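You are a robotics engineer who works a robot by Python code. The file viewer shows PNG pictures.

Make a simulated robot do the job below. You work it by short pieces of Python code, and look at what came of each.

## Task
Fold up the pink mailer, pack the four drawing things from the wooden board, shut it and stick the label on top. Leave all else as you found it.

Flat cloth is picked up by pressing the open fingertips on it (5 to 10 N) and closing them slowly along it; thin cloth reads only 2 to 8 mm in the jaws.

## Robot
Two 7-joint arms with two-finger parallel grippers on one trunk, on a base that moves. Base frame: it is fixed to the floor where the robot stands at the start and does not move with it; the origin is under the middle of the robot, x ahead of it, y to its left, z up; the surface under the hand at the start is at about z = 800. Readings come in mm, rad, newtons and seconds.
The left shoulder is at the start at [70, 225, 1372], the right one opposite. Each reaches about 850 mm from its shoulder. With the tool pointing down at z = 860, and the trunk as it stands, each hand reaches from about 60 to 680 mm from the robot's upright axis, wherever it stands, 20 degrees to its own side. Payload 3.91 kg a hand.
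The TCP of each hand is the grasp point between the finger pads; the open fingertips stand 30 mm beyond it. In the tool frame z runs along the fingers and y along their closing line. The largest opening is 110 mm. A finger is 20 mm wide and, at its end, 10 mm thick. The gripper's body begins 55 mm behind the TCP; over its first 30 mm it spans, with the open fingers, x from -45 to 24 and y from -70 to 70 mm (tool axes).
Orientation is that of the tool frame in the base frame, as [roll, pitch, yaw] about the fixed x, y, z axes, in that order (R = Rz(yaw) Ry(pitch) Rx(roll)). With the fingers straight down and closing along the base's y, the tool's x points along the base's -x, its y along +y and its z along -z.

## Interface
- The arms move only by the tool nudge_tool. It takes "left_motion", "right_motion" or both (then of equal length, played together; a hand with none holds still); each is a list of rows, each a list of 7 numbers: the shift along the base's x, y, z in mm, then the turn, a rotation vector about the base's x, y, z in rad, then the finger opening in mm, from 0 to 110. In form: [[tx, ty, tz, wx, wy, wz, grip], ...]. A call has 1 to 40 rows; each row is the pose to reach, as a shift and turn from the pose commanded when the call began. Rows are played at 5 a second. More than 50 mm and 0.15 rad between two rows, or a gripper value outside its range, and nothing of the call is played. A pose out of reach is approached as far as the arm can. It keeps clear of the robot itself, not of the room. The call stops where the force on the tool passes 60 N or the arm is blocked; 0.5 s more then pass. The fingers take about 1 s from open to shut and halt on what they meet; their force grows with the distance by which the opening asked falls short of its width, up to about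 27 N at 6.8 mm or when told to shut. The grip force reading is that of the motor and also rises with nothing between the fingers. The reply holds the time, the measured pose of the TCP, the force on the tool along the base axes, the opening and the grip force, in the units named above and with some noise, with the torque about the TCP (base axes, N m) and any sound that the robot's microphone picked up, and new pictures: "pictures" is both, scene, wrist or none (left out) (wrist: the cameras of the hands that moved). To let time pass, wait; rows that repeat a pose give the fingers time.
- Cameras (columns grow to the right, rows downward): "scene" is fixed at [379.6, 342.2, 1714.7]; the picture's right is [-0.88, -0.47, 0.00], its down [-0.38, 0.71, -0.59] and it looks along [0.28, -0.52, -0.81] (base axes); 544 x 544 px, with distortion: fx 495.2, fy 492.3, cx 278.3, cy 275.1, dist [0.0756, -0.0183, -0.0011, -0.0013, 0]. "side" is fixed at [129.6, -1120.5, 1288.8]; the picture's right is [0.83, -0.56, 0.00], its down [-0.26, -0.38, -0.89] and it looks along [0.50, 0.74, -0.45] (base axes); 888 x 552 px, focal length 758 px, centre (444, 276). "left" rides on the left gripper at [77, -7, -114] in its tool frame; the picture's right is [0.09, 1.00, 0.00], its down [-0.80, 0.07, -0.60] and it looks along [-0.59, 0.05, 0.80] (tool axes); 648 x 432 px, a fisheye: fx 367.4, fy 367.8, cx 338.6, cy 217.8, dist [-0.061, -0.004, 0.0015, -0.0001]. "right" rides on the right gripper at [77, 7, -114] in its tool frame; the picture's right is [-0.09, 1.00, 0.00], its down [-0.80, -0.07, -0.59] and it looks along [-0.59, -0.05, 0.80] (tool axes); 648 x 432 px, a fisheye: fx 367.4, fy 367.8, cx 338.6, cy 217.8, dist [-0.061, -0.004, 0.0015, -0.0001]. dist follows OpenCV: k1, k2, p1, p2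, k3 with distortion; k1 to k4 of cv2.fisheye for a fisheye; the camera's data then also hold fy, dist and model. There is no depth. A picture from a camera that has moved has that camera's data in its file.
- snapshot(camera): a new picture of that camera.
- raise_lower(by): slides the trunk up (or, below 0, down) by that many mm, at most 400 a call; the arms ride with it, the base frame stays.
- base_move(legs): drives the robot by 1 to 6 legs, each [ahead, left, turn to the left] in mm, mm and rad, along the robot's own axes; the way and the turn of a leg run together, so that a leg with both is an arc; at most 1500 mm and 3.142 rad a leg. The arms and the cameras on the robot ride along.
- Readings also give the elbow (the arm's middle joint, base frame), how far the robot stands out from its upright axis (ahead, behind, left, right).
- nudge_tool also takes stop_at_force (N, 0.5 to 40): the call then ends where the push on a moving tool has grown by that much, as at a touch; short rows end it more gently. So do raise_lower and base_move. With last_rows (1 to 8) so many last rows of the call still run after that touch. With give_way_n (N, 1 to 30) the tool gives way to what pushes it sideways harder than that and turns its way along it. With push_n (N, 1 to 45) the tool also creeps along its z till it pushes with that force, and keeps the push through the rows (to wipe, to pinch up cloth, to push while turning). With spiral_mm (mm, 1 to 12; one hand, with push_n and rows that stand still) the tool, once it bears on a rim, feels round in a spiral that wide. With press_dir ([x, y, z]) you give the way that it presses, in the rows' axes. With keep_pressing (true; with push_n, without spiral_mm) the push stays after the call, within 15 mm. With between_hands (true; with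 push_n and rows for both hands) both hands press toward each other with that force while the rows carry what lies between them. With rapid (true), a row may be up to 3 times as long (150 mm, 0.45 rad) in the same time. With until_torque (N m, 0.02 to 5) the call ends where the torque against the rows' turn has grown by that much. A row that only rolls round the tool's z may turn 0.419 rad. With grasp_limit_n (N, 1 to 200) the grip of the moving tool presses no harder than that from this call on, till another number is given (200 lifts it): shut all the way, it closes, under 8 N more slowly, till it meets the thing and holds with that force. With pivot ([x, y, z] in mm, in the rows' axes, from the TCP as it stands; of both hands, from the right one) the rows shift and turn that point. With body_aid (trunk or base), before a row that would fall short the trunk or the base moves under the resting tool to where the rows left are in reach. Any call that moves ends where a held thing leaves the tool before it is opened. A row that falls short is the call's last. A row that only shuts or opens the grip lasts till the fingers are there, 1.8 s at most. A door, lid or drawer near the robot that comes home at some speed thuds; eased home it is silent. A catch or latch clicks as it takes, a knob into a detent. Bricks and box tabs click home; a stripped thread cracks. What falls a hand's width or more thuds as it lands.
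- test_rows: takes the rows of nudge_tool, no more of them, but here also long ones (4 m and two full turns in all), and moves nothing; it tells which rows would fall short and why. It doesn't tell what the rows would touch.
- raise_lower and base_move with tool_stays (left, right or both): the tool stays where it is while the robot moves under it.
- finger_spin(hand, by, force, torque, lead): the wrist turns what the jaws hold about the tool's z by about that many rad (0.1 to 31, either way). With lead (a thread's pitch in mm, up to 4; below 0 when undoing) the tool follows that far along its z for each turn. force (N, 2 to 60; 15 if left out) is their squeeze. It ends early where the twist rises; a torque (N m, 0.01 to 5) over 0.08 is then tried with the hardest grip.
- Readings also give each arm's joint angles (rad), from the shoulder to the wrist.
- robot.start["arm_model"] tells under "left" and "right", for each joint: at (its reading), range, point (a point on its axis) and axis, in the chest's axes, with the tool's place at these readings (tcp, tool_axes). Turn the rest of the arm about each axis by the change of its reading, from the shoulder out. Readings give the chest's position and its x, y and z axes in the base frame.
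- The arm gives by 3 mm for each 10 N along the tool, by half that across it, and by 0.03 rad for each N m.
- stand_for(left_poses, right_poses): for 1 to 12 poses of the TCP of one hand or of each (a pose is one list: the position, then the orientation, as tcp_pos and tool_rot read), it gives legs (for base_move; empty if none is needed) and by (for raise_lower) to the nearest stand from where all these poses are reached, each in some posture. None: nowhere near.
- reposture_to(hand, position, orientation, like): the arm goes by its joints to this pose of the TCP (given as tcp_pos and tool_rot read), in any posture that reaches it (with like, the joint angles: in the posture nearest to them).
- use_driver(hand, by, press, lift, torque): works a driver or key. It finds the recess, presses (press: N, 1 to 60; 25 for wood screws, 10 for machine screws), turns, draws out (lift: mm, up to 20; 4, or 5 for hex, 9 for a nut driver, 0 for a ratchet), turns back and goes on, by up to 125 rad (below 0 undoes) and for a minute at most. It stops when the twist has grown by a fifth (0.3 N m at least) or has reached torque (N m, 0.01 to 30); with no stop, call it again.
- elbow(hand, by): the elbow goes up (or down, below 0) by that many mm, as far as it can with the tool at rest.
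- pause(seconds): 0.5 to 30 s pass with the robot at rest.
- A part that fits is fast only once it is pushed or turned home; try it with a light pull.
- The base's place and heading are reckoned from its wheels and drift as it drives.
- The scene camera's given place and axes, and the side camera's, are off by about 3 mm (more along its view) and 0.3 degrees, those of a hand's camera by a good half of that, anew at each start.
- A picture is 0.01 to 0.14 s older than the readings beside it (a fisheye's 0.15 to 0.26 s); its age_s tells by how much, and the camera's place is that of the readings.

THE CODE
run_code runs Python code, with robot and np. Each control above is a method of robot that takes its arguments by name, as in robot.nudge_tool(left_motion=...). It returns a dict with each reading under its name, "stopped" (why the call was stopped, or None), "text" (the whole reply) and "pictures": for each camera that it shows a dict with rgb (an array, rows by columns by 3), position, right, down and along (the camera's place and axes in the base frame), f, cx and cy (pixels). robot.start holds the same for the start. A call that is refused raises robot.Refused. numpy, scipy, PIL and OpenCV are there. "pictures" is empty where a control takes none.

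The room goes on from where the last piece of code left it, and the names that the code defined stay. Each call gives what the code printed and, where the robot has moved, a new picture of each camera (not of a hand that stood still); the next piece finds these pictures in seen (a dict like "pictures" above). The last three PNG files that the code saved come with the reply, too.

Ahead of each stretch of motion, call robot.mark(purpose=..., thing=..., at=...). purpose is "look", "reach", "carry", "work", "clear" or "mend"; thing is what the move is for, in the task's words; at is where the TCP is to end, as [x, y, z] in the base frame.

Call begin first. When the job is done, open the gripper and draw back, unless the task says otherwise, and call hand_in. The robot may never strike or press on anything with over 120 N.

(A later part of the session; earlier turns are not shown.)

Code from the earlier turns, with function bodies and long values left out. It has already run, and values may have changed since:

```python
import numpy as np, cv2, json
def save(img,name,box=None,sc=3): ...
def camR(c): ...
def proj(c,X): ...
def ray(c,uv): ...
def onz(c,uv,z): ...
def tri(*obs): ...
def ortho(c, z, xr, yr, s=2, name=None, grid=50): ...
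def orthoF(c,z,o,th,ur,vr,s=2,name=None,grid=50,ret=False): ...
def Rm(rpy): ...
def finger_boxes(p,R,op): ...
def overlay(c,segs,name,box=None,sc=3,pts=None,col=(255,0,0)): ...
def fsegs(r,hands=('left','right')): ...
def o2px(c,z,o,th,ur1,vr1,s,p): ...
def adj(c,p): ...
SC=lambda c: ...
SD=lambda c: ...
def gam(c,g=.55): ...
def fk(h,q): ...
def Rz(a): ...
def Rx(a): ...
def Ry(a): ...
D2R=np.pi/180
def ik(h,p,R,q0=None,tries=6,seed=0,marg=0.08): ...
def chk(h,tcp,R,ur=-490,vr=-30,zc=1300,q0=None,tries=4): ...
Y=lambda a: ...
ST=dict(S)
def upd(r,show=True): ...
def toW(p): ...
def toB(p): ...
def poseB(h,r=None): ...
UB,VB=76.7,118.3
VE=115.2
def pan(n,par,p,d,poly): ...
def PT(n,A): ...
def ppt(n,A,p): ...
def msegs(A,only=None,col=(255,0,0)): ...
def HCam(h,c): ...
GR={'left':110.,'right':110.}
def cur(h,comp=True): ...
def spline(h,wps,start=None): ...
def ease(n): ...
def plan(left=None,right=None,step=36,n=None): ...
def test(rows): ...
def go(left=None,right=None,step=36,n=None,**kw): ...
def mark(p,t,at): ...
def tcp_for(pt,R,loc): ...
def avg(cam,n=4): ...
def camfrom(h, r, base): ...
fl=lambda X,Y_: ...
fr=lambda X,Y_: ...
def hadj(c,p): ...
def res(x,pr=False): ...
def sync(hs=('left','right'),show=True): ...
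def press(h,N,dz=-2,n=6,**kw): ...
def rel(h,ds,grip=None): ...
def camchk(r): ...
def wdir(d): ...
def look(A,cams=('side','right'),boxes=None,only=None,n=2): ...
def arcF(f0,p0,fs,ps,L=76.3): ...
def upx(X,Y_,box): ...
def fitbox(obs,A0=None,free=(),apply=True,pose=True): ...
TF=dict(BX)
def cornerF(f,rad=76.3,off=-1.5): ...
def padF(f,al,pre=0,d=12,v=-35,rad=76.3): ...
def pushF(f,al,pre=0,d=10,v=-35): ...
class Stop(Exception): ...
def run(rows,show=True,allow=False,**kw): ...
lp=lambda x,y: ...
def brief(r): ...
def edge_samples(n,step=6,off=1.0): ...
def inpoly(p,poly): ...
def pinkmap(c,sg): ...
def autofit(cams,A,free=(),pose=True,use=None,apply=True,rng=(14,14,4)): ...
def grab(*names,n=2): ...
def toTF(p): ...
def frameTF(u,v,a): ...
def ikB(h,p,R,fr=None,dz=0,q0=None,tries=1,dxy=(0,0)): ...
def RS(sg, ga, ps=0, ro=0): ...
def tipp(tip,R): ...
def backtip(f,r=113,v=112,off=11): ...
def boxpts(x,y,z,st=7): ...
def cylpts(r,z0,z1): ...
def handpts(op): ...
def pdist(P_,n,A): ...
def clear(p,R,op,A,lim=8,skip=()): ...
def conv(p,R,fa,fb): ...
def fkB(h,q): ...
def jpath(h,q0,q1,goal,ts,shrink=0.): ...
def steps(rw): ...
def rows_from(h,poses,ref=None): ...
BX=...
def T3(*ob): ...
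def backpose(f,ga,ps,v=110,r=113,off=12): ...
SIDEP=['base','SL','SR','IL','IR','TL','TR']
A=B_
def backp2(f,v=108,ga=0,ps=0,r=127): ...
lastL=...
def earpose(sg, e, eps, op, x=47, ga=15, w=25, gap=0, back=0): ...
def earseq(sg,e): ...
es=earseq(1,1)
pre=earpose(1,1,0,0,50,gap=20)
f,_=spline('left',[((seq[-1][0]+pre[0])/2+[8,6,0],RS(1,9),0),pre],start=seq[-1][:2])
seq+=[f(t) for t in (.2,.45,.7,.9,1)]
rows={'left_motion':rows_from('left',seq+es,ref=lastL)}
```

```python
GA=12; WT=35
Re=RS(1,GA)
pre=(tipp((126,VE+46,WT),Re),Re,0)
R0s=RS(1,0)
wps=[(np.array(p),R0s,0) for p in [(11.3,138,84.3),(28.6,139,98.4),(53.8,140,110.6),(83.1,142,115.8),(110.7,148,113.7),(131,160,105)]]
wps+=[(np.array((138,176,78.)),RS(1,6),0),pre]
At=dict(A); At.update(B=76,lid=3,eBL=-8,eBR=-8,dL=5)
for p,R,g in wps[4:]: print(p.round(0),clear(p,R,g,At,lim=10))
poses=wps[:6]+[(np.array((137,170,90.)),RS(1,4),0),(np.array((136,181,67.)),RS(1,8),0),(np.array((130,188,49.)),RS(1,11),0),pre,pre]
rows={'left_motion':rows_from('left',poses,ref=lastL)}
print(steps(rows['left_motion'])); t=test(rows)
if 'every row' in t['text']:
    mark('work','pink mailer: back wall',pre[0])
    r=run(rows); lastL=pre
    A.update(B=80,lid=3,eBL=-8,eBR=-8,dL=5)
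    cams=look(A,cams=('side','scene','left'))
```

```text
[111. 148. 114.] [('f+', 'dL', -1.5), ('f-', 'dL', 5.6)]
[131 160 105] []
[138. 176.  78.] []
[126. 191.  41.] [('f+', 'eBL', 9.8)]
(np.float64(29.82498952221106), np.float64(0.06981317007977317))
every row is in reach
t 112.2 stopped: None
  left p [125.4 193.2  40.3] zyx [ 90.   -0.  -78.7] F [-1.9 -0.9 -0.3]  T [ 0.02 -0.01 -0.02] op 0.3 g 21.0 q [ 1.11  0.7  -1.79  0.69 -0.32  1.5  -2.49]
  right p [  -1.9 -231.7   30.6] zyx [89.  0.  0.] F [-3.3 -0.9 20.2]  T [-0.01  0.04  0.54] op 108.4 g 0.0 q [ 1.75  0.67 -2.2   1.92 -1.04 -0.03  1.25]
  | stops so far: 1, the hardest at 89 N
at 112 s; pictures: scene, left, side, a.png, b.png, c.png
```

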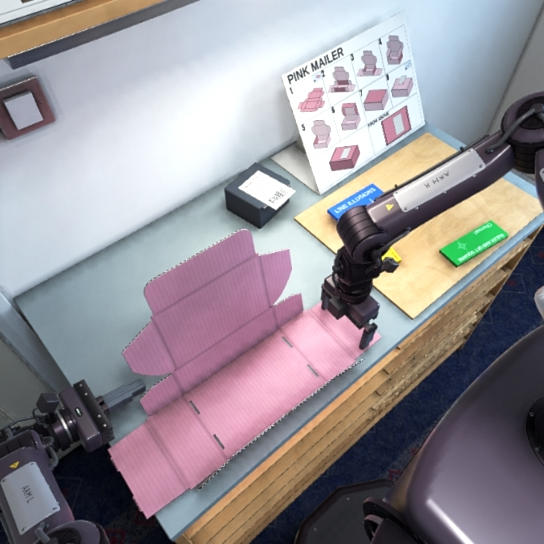

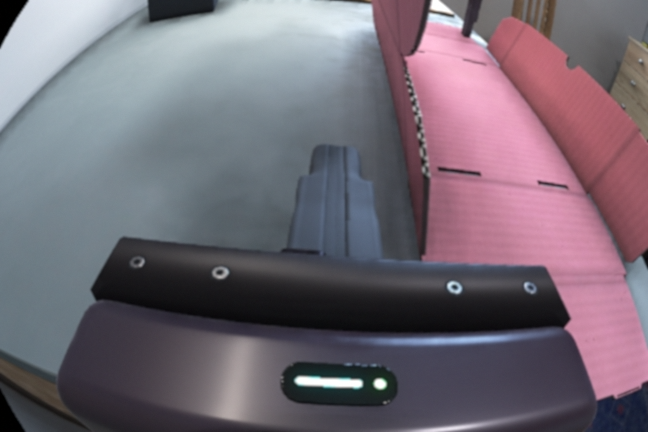

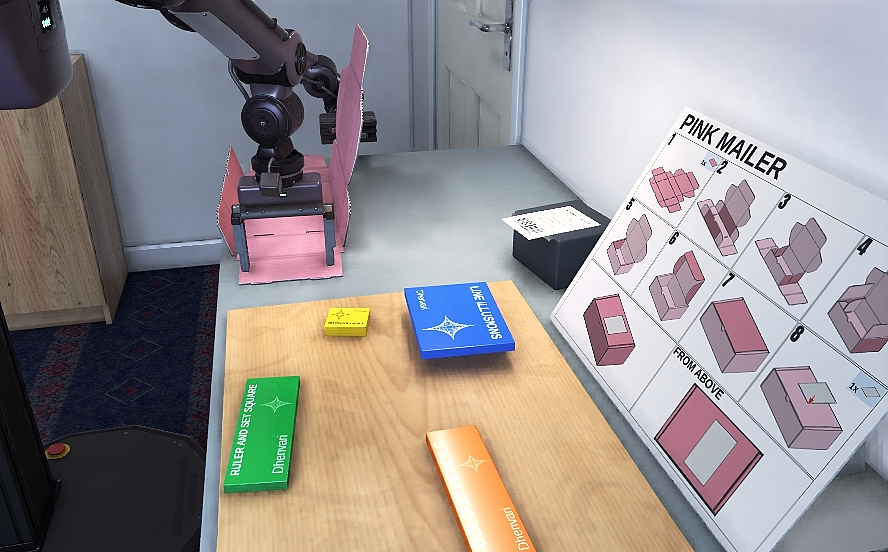

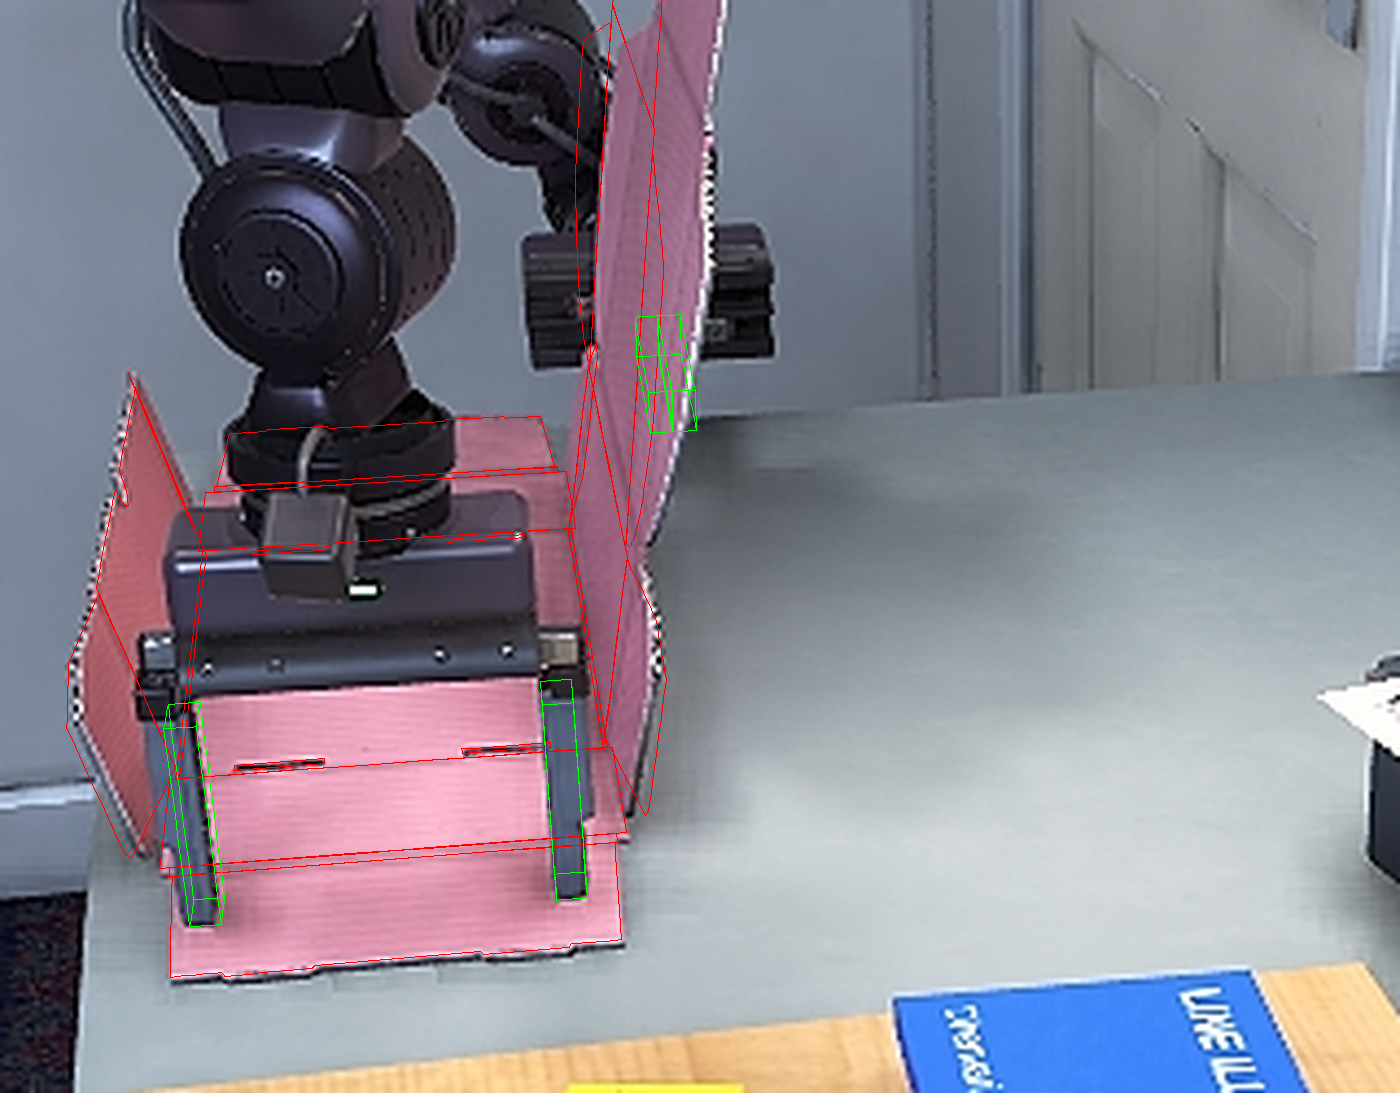

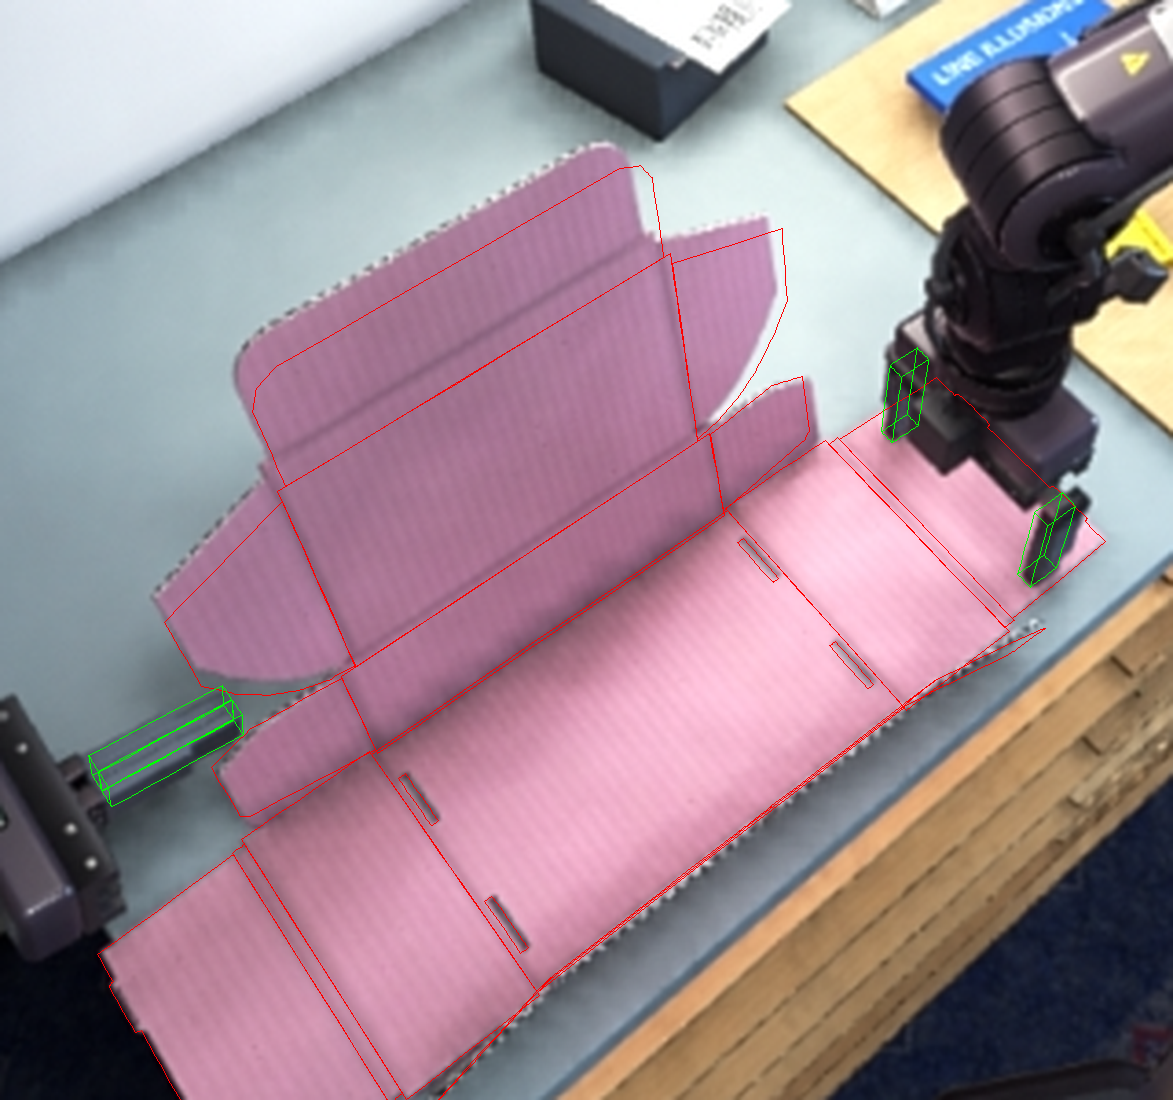

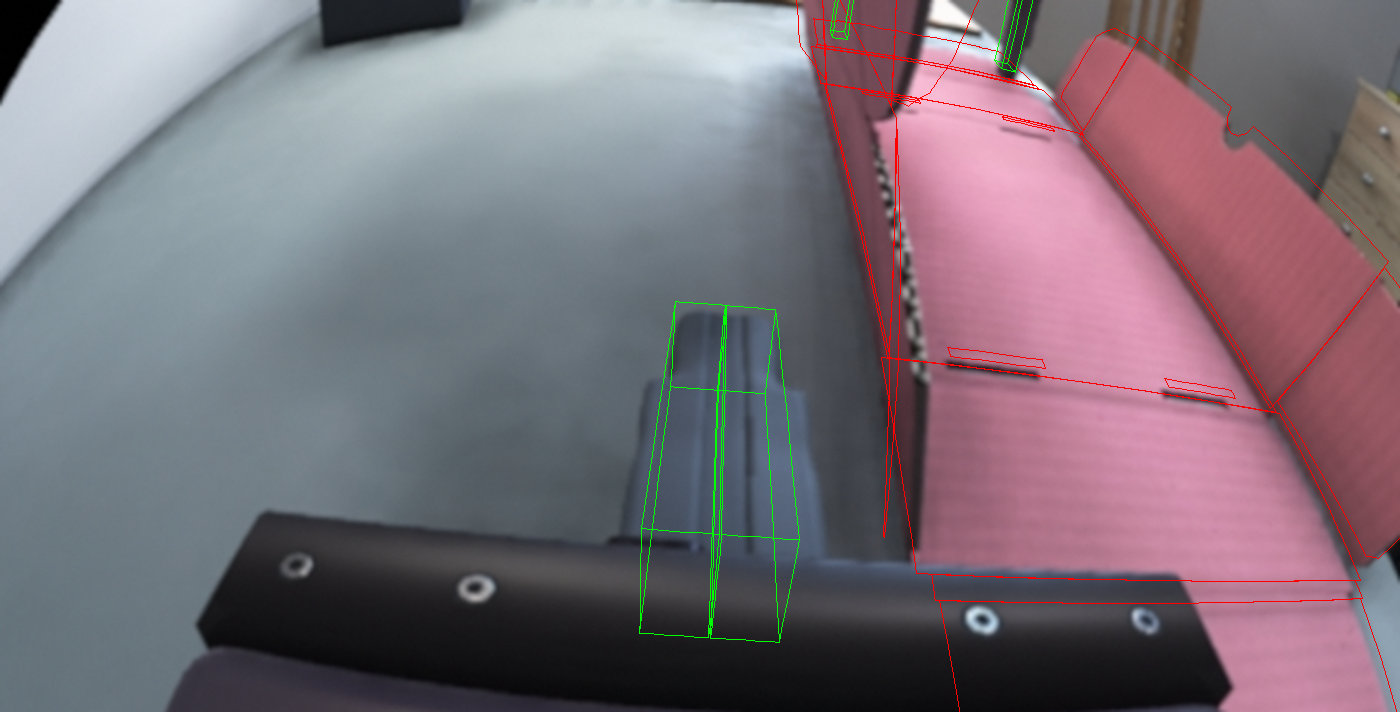

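```python
cs=grab('side','scene','left')
A2=dict(A); A2.update(B=77,lid=1,eBL=-3,eBR=-3,dL=3)
A2=autofit(cs[:2],A2,free=('B','lid','eBL','eBR','dL','dR','tuck'),pose=False,use=['B','lid','tuck','eBL','eBR','dL','dR'])
A3=autofit(cs[:2],A2,free=('F','eFL','eFR'),pose=False,use=['F','eFL','eFR'])
autofit(cs[:2],A2,pose=True,use=SIDEP,apply=False)
autofit(cs[2:],A2,pose=True,use=SIDEP,apply=False)
cams=look(A3,cams=('side','scene','left'),boxes=[(200,10,480,290),None,(250,0,648,330)])
r=robot.snapshot(camera='left'); print({k:v for k,v in r.items() if k!='pictures'})
```

```text
autofit shift [0. 0. 0.] {'B': 76.4, 'lid': 2.4, 'eBL': -0.7, 'eBR': -2.0, 'dL': 4.3, 'dR': 1.2, 'tuck': -2.2} -181
autofit shift [0. 0. 0.] {'F': 73.2, 'eFL': -5.9, 'eFR': -5.1} -54
autofit shift [-0.3  -0.63  0.05] {} -133
autofit shift [5.83 1.17 0.35] {} -42
{'stopped': None, 'text': 'taken', 'taken': ''}
at 112 s; pictures: a.png, b.png, c.png
```

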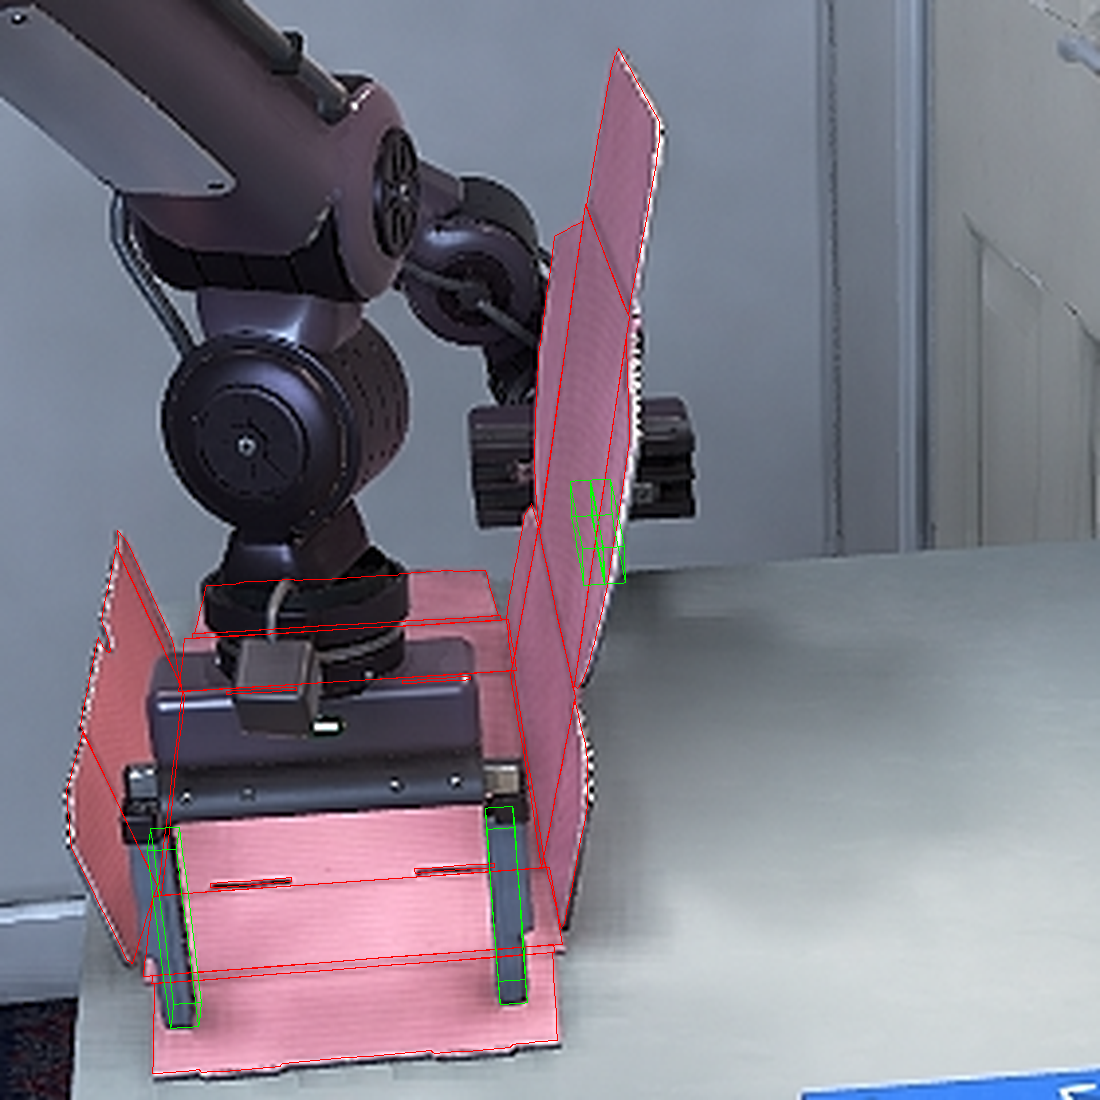

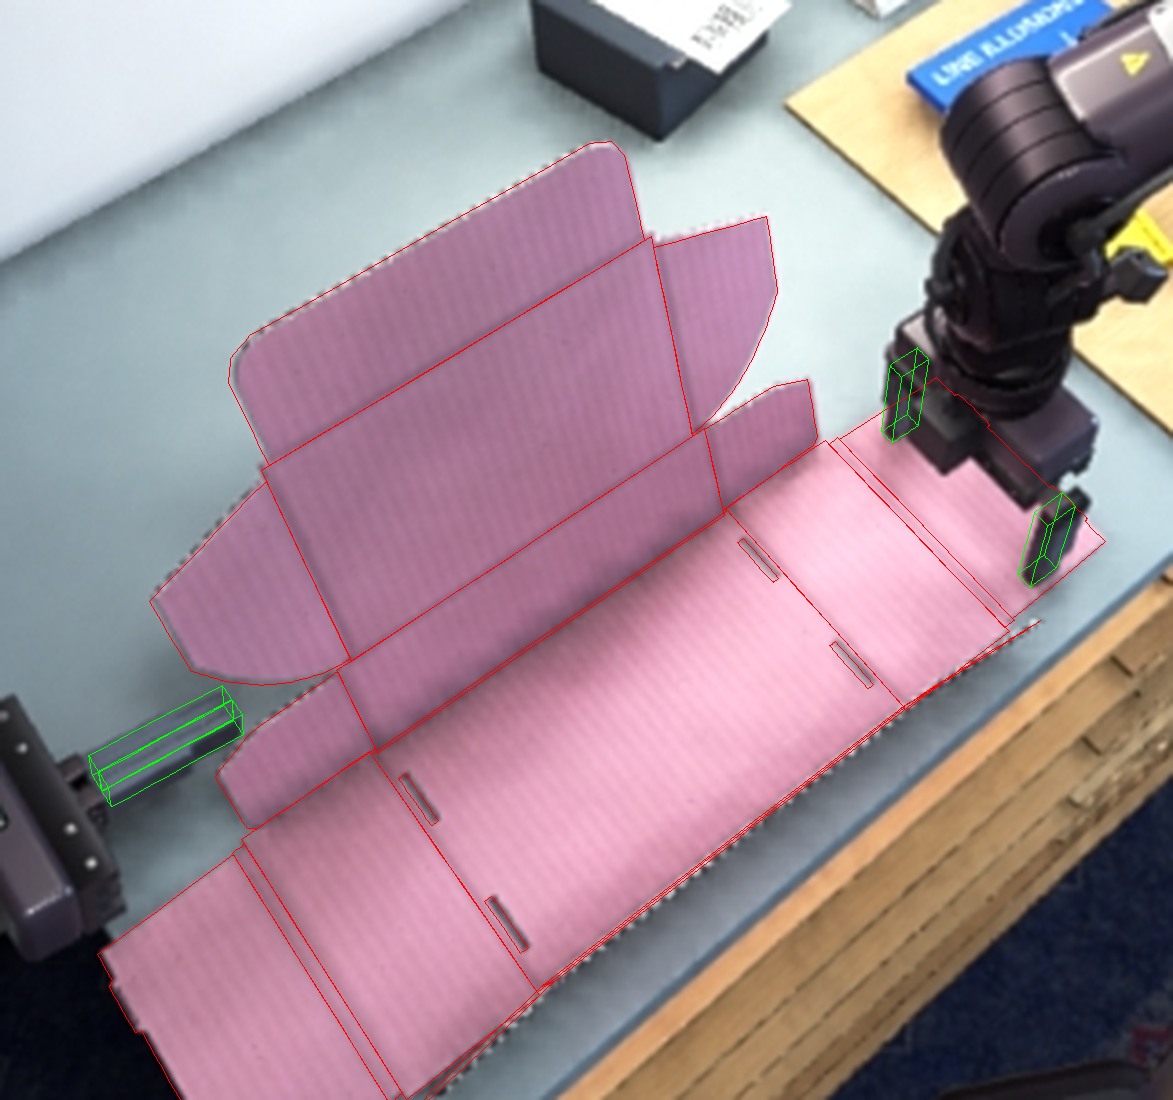

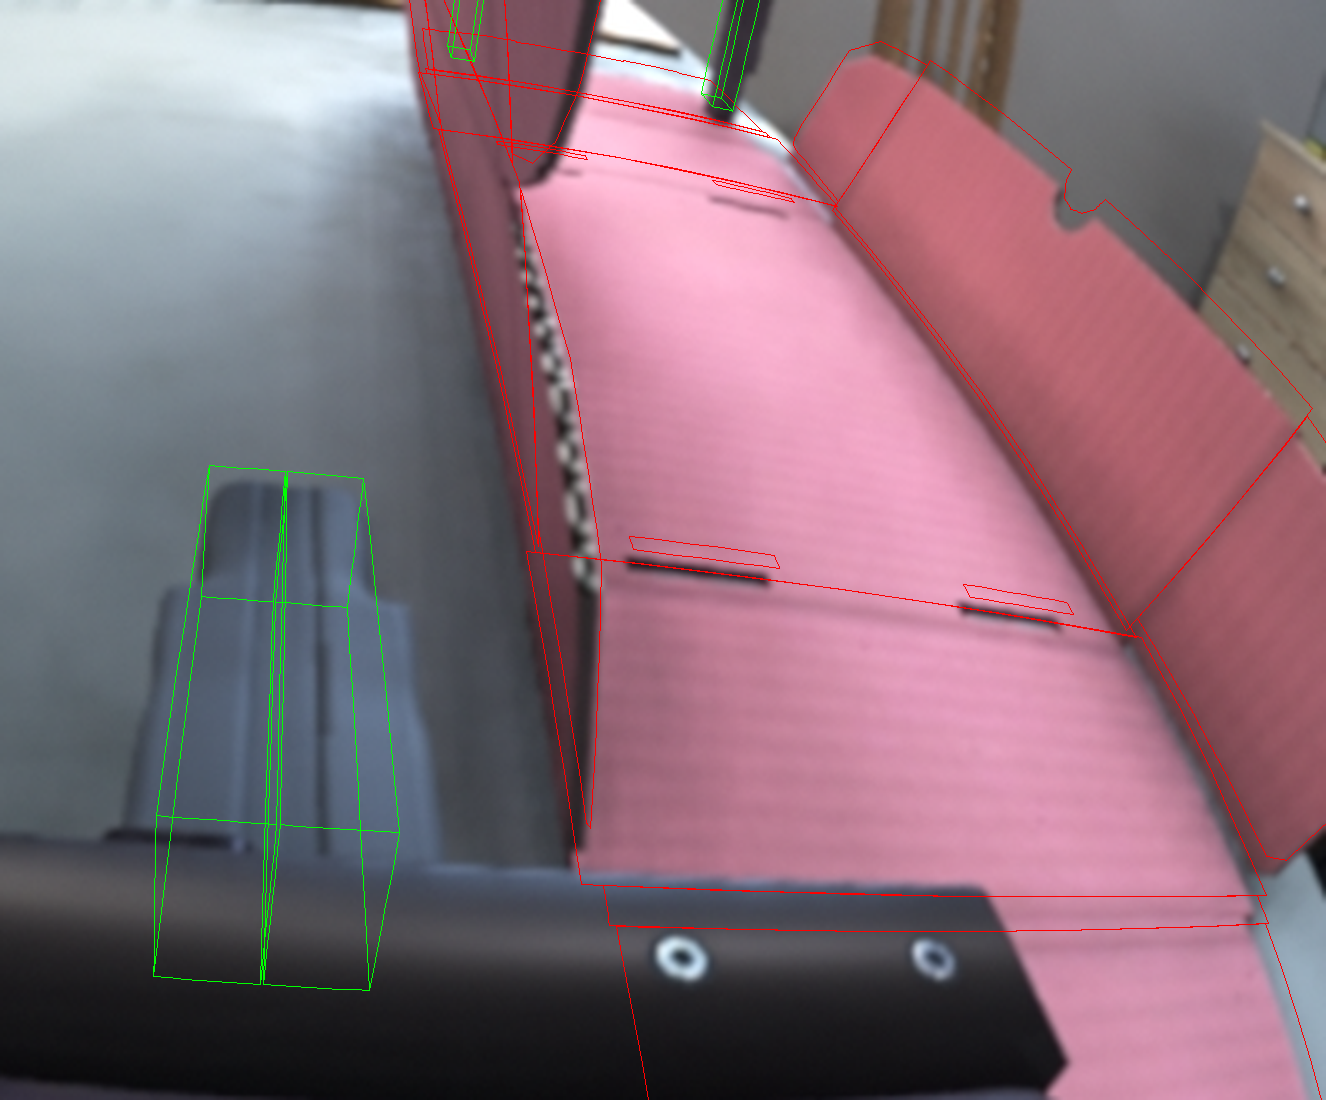

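```python
A=dict(A3)
def earseq2(sg,e,ga=12,w=34,xend=36,lean=3):
    R=RS(sg,ga); out=[]
    # (ear angle, contact radius, opening)
    for eps,x,op in [(4,50,66),(16,50,66),(31,50,66),(47,50,66),(63,50,66),(77,50,66),(88,50,66),(98,43,66),(112,42,62),(127,41,52),(142,39,40),(156,37,28),(167,xend,17)]:
        a=eps*D2R; H=np.array([e*(UB+lean),sg*VE,0]); d=np.array([-e*np.sin(a),sg*np.cos(a),0]); n=np.array([e*np.cos(a),sg*np.sin(a),0])
        P_=H+x*d+1.5*n; lat=op/2+.5+(8 if eps<=90 else 0)
        tip=P_+[e*lat,sg*(10*np.sin(ga*D2R)-1),w]; out.append((tipp(tip,R),R,op,eps))
    fin=tipp((e*(UB+lean-1.5),sg*(VE-xend),w),R)
    return out+[(fin,R,8,173),(fin,R,4,177)]
es=earseq2(1,1)
for p,R,g,eps in es:
    o=[]
    for B in (77,92):
        At=dict(A); At.update(B=B,eBL=eps); o.append(clear(p,R,g,At,lim=10,skip=('eBL',)))
    print(eps,p.round(1),g,o)
```

```text
4 [119.2 195.6  40.2] 66 [[], []]
16 [108.9 194.1  40.2] 66 [[], []]
31 [ 96.7 189.3  40.2] 66 [[], []]
47 [ 85.7 180.8  40.2] 66 [[('body', 'IL', 8.9)], [('body', 'IL', 8.9)]]
63 [ 77.3 169.7  40.2] 66 [[('body', 'IL', 8.9)], [('body', 'IL', 8.9)]]
77 [ 72.8 158.3  40.2] 66 [[('body', 'IL', 8.9)], [('body', 'IL', 8.9)]]
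88 [ 71.3 148.9  40.2] 66 [[('body', 'IL', 8.9)], [('body', 'IL', 8.9)]]
98 [ 70.4 141.1  40.2] 66 [[('body', 'IL', 8.9)], [('body', 'IL', 8.9)]]
112 [ 71.7 131.3  40.2] 62 [[('body', 'TL', 9.0), ('body', 'IL', 8.9)], [('body', 'TL', 9.0), ('body', 'IL', 8.9)]]
127 [ 72.6 122.1  40.2] 52 [[('f-', 'B', 9.1), ('body', 'SL', 8.9), ('body', 'TL', 9.0)], [('body', 'SL', 8.9), ('body', 'TL', 9.0)]]
142 [ 75.  115.8  40.2] 40 [[('f-', 'B', 5.2), ('body', 'SL', 8.9)], [('body', 'SL', 8.9)]]
156 [ 77.8 112.4  40.2] 28 [[('f-', 'B', 2.0), ('body', 'SL', 8.9)], [('body', 'SL', 8.9)]]
167 [ 79.1 110.9  40.2] 17 [[('f-', 'B', -1.5), ('body', 'SL', 8.9)], [('f+', 'B', 3.2), ('body', 'SL', 8.9)]]
173 [ 78.2 108.5  40.2] 8 [[('f+', 'B', 7.2), ('f-', 'B', -1.4), ('body', 'SL', 8.9)], [('f+', 'B', -0.3), ('f-', 'B', 5.4), ('body', 'SL', 8.9)]]
177 [ 78.2 108.5  40.2] 4 [[('f+', 'B', 5.2), ('f-', 'B', -1.4), ('body', 'SL', 8.9)], [('f+', 'B', -1.5), ('f-', 'B', 3.4), ('body', 'SL', 8.9)]]
at 112 s; pictures: none, as the robot has not moved
```

```python
Re=RS(1,12)
fin=tipp((UB-.5,VE-36,34),Re)
poses=[(np.array([125,194,40.5]),Re,40),(np.array([123,195.5,40.2]),Re,66)]+[(p,R,g) for p,R,g,e_ in es[:-2]]+[(fin+[1,0,0],Re,8),(fin,Re,4),(fin,Re,4),(fin,Re,4)]
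rows={'left_motion':rows_from('left',poses,ref=lastL)}
print(steps(rows['left_motion'])); t=test(rows)
if 'every row' in t['text']:
    mark('work','pink mailer: back left ear',fin)
    r=run(rows,grasp_limit_n=10); lastL=poses[-1]
    A.update(B=89,eBL=174)
    cams=look(A,cams=('scene','left'))
```

```text
(np.float64(13.923571477055876), np.float64(0.0))
every row is in reach
t 119.2 stopped: None
  left p [ 75.3 109.9  39.7] zyx [ 90.1   0.1 -78.7] F [2.9 0.9 0.4] Fm [ 2.47  0.75 -0.1 ] T [-0.09 -0.08 -0.15] op 7.0 g 15.9 q [ 1.02  0.86 -1.62  1.18 -0.39  1.16 -2.53]
  right p [  -1.8 -231.7   30.6] zyx [88.9  0.   0. ] F [-2.7 -0.4 21.2] Fm [-3.04 -0.86 20.94] T [-0.06  0.05  0.53] op 108.7 g 0.0 q [ 1.76  0.67 -2.2   1.92 -1.04 -0.03  1.26]
  | stops so far: 1, the hardest at 89 N
at 119 s; pictures: scene, left, side, a.png, b.png
```

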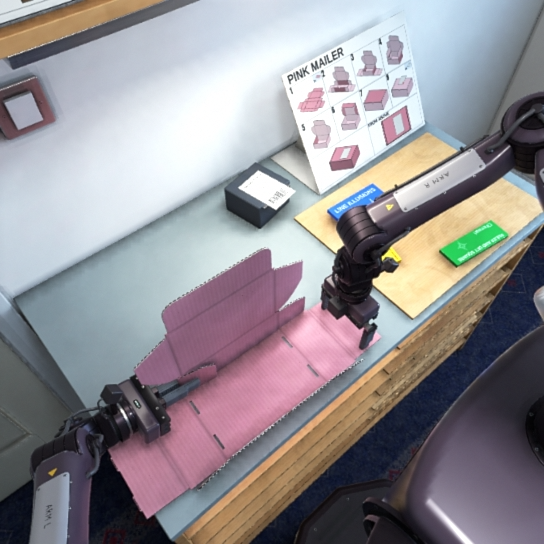

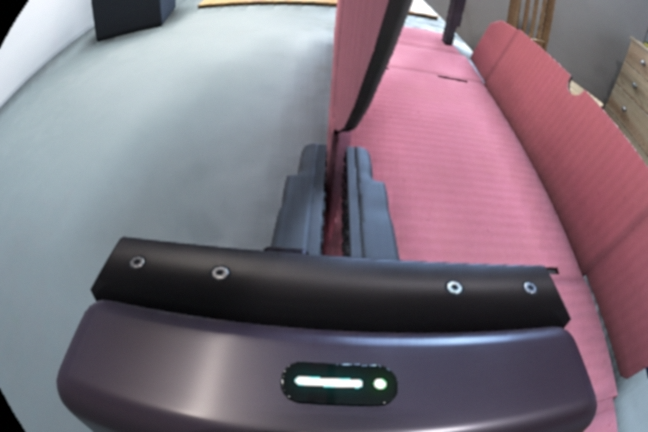

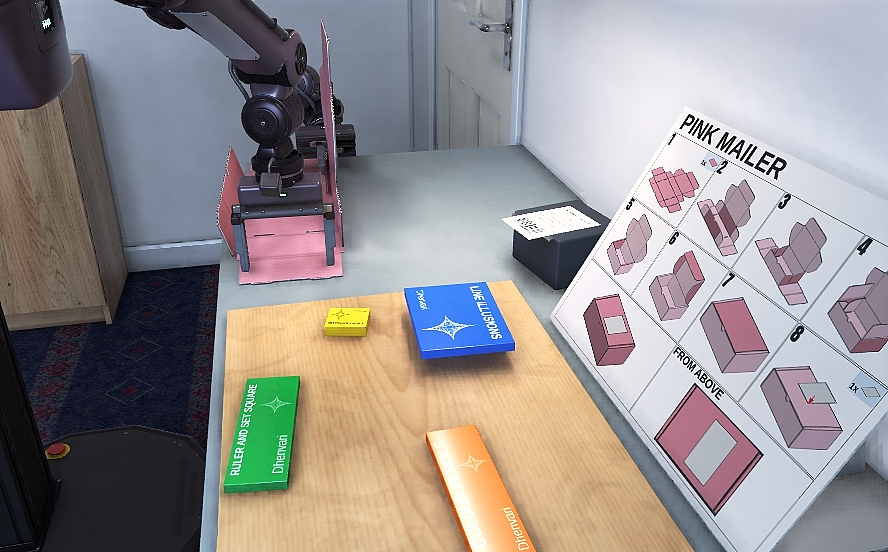

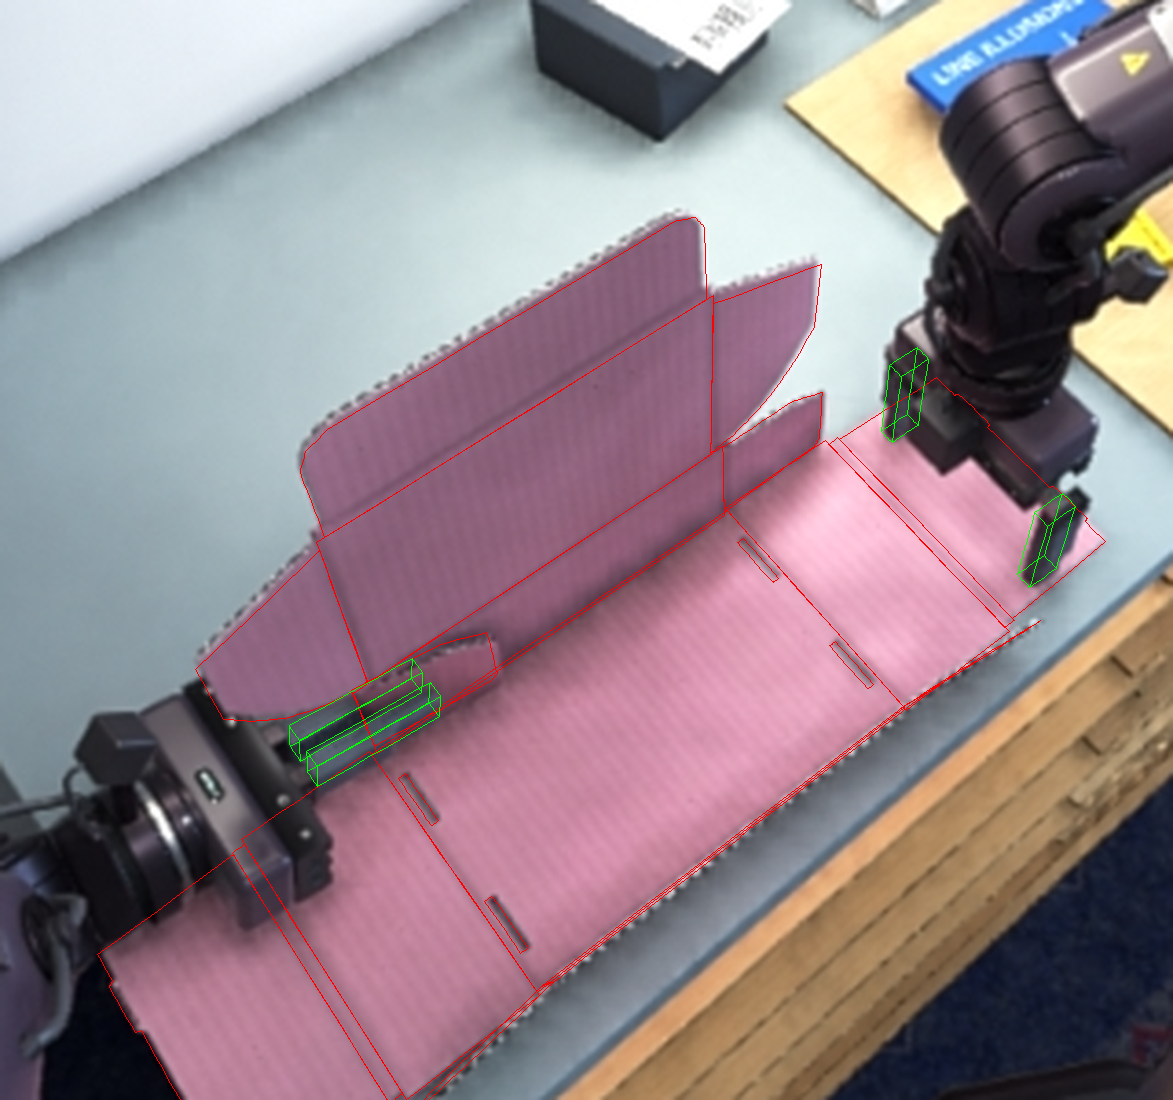

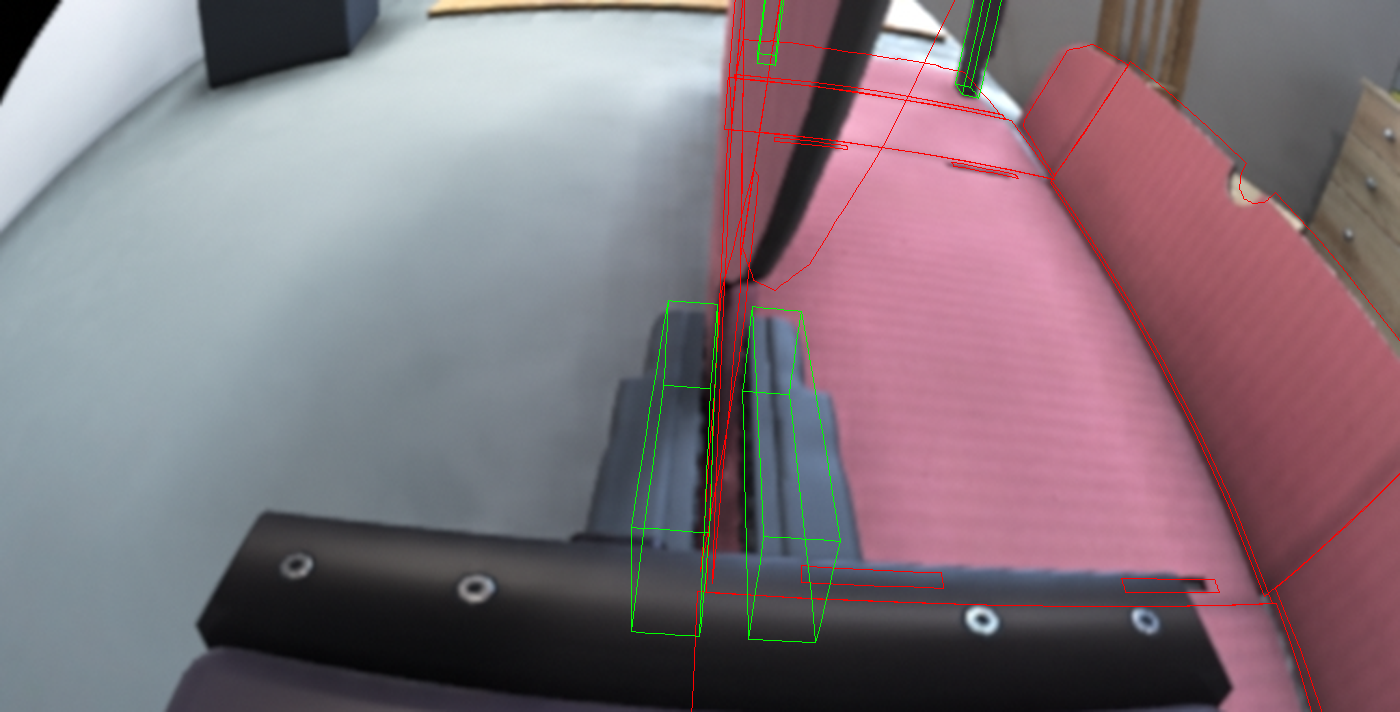

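```python
poses=[(fin+[-1,1,0],Re,40),(fin+[-3,8,0],Re,66),(fin+[-5,22,0],Re,66),(fin+[-7,42,0],Re,66),(fin+[-12,64,0],Re,66),(fin+[-26,86,0],Re,66),(fin+[-48,104,0],Re,66),(fin+[-70,114,0],Re,66)]
rows={'left_motion':rows_from('left',poses,ref=lastL)}
print(steps(rows['left_motion'])); t=test(rows)
if 'every row' in t['text']:
    mark('clear','pink mailer: back left ear',poses[-1][0])
    r=run(rows); lastL=poses[-1]
    A.update(B=77,eBL=90)
    cs=grab('side','scene','left')
    A=autofit(cs[:2],A,free=('B','lid'),pose=False,use=['B','lid','tuck','eBR','dL','dR'])
    cams=look(A,cams=('scene','left'),boxes=[(110,330,270,490),None])
```

```text
(np.float64(28.425340807103805), np.float64(0.0))
every row is in reach
t 122.0 stopped: None
  left p [  6.4 225.   39.8] zyx [ 90.1  -0.3 -78.8] F [-0.3 -0.3 -0.9]  T [ 0.    0.   -0.03] op 66.1 g 0.1 q [ 1.06  1.11 -1.78  1.23 -0.37  1.34 -2.64]
  right p [  -1.8 -231.7   30.6] zyx [89.  0.  0.] F [-2.3 -0.3 21. ]  T [-0.09  0.05  0.53] op 108.6 g 0.1 q [ 1.75  0.68 -2.2   1.92 -1.04 -0.03  1.25]
  | stops so far: 1, the hardest at 89 N
autofit shift [0. 0. 0.] {'B': 77.1, 'lid': 0.6} -173
at 122 s; pictures: scene, left, side, a.png, b.png
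```

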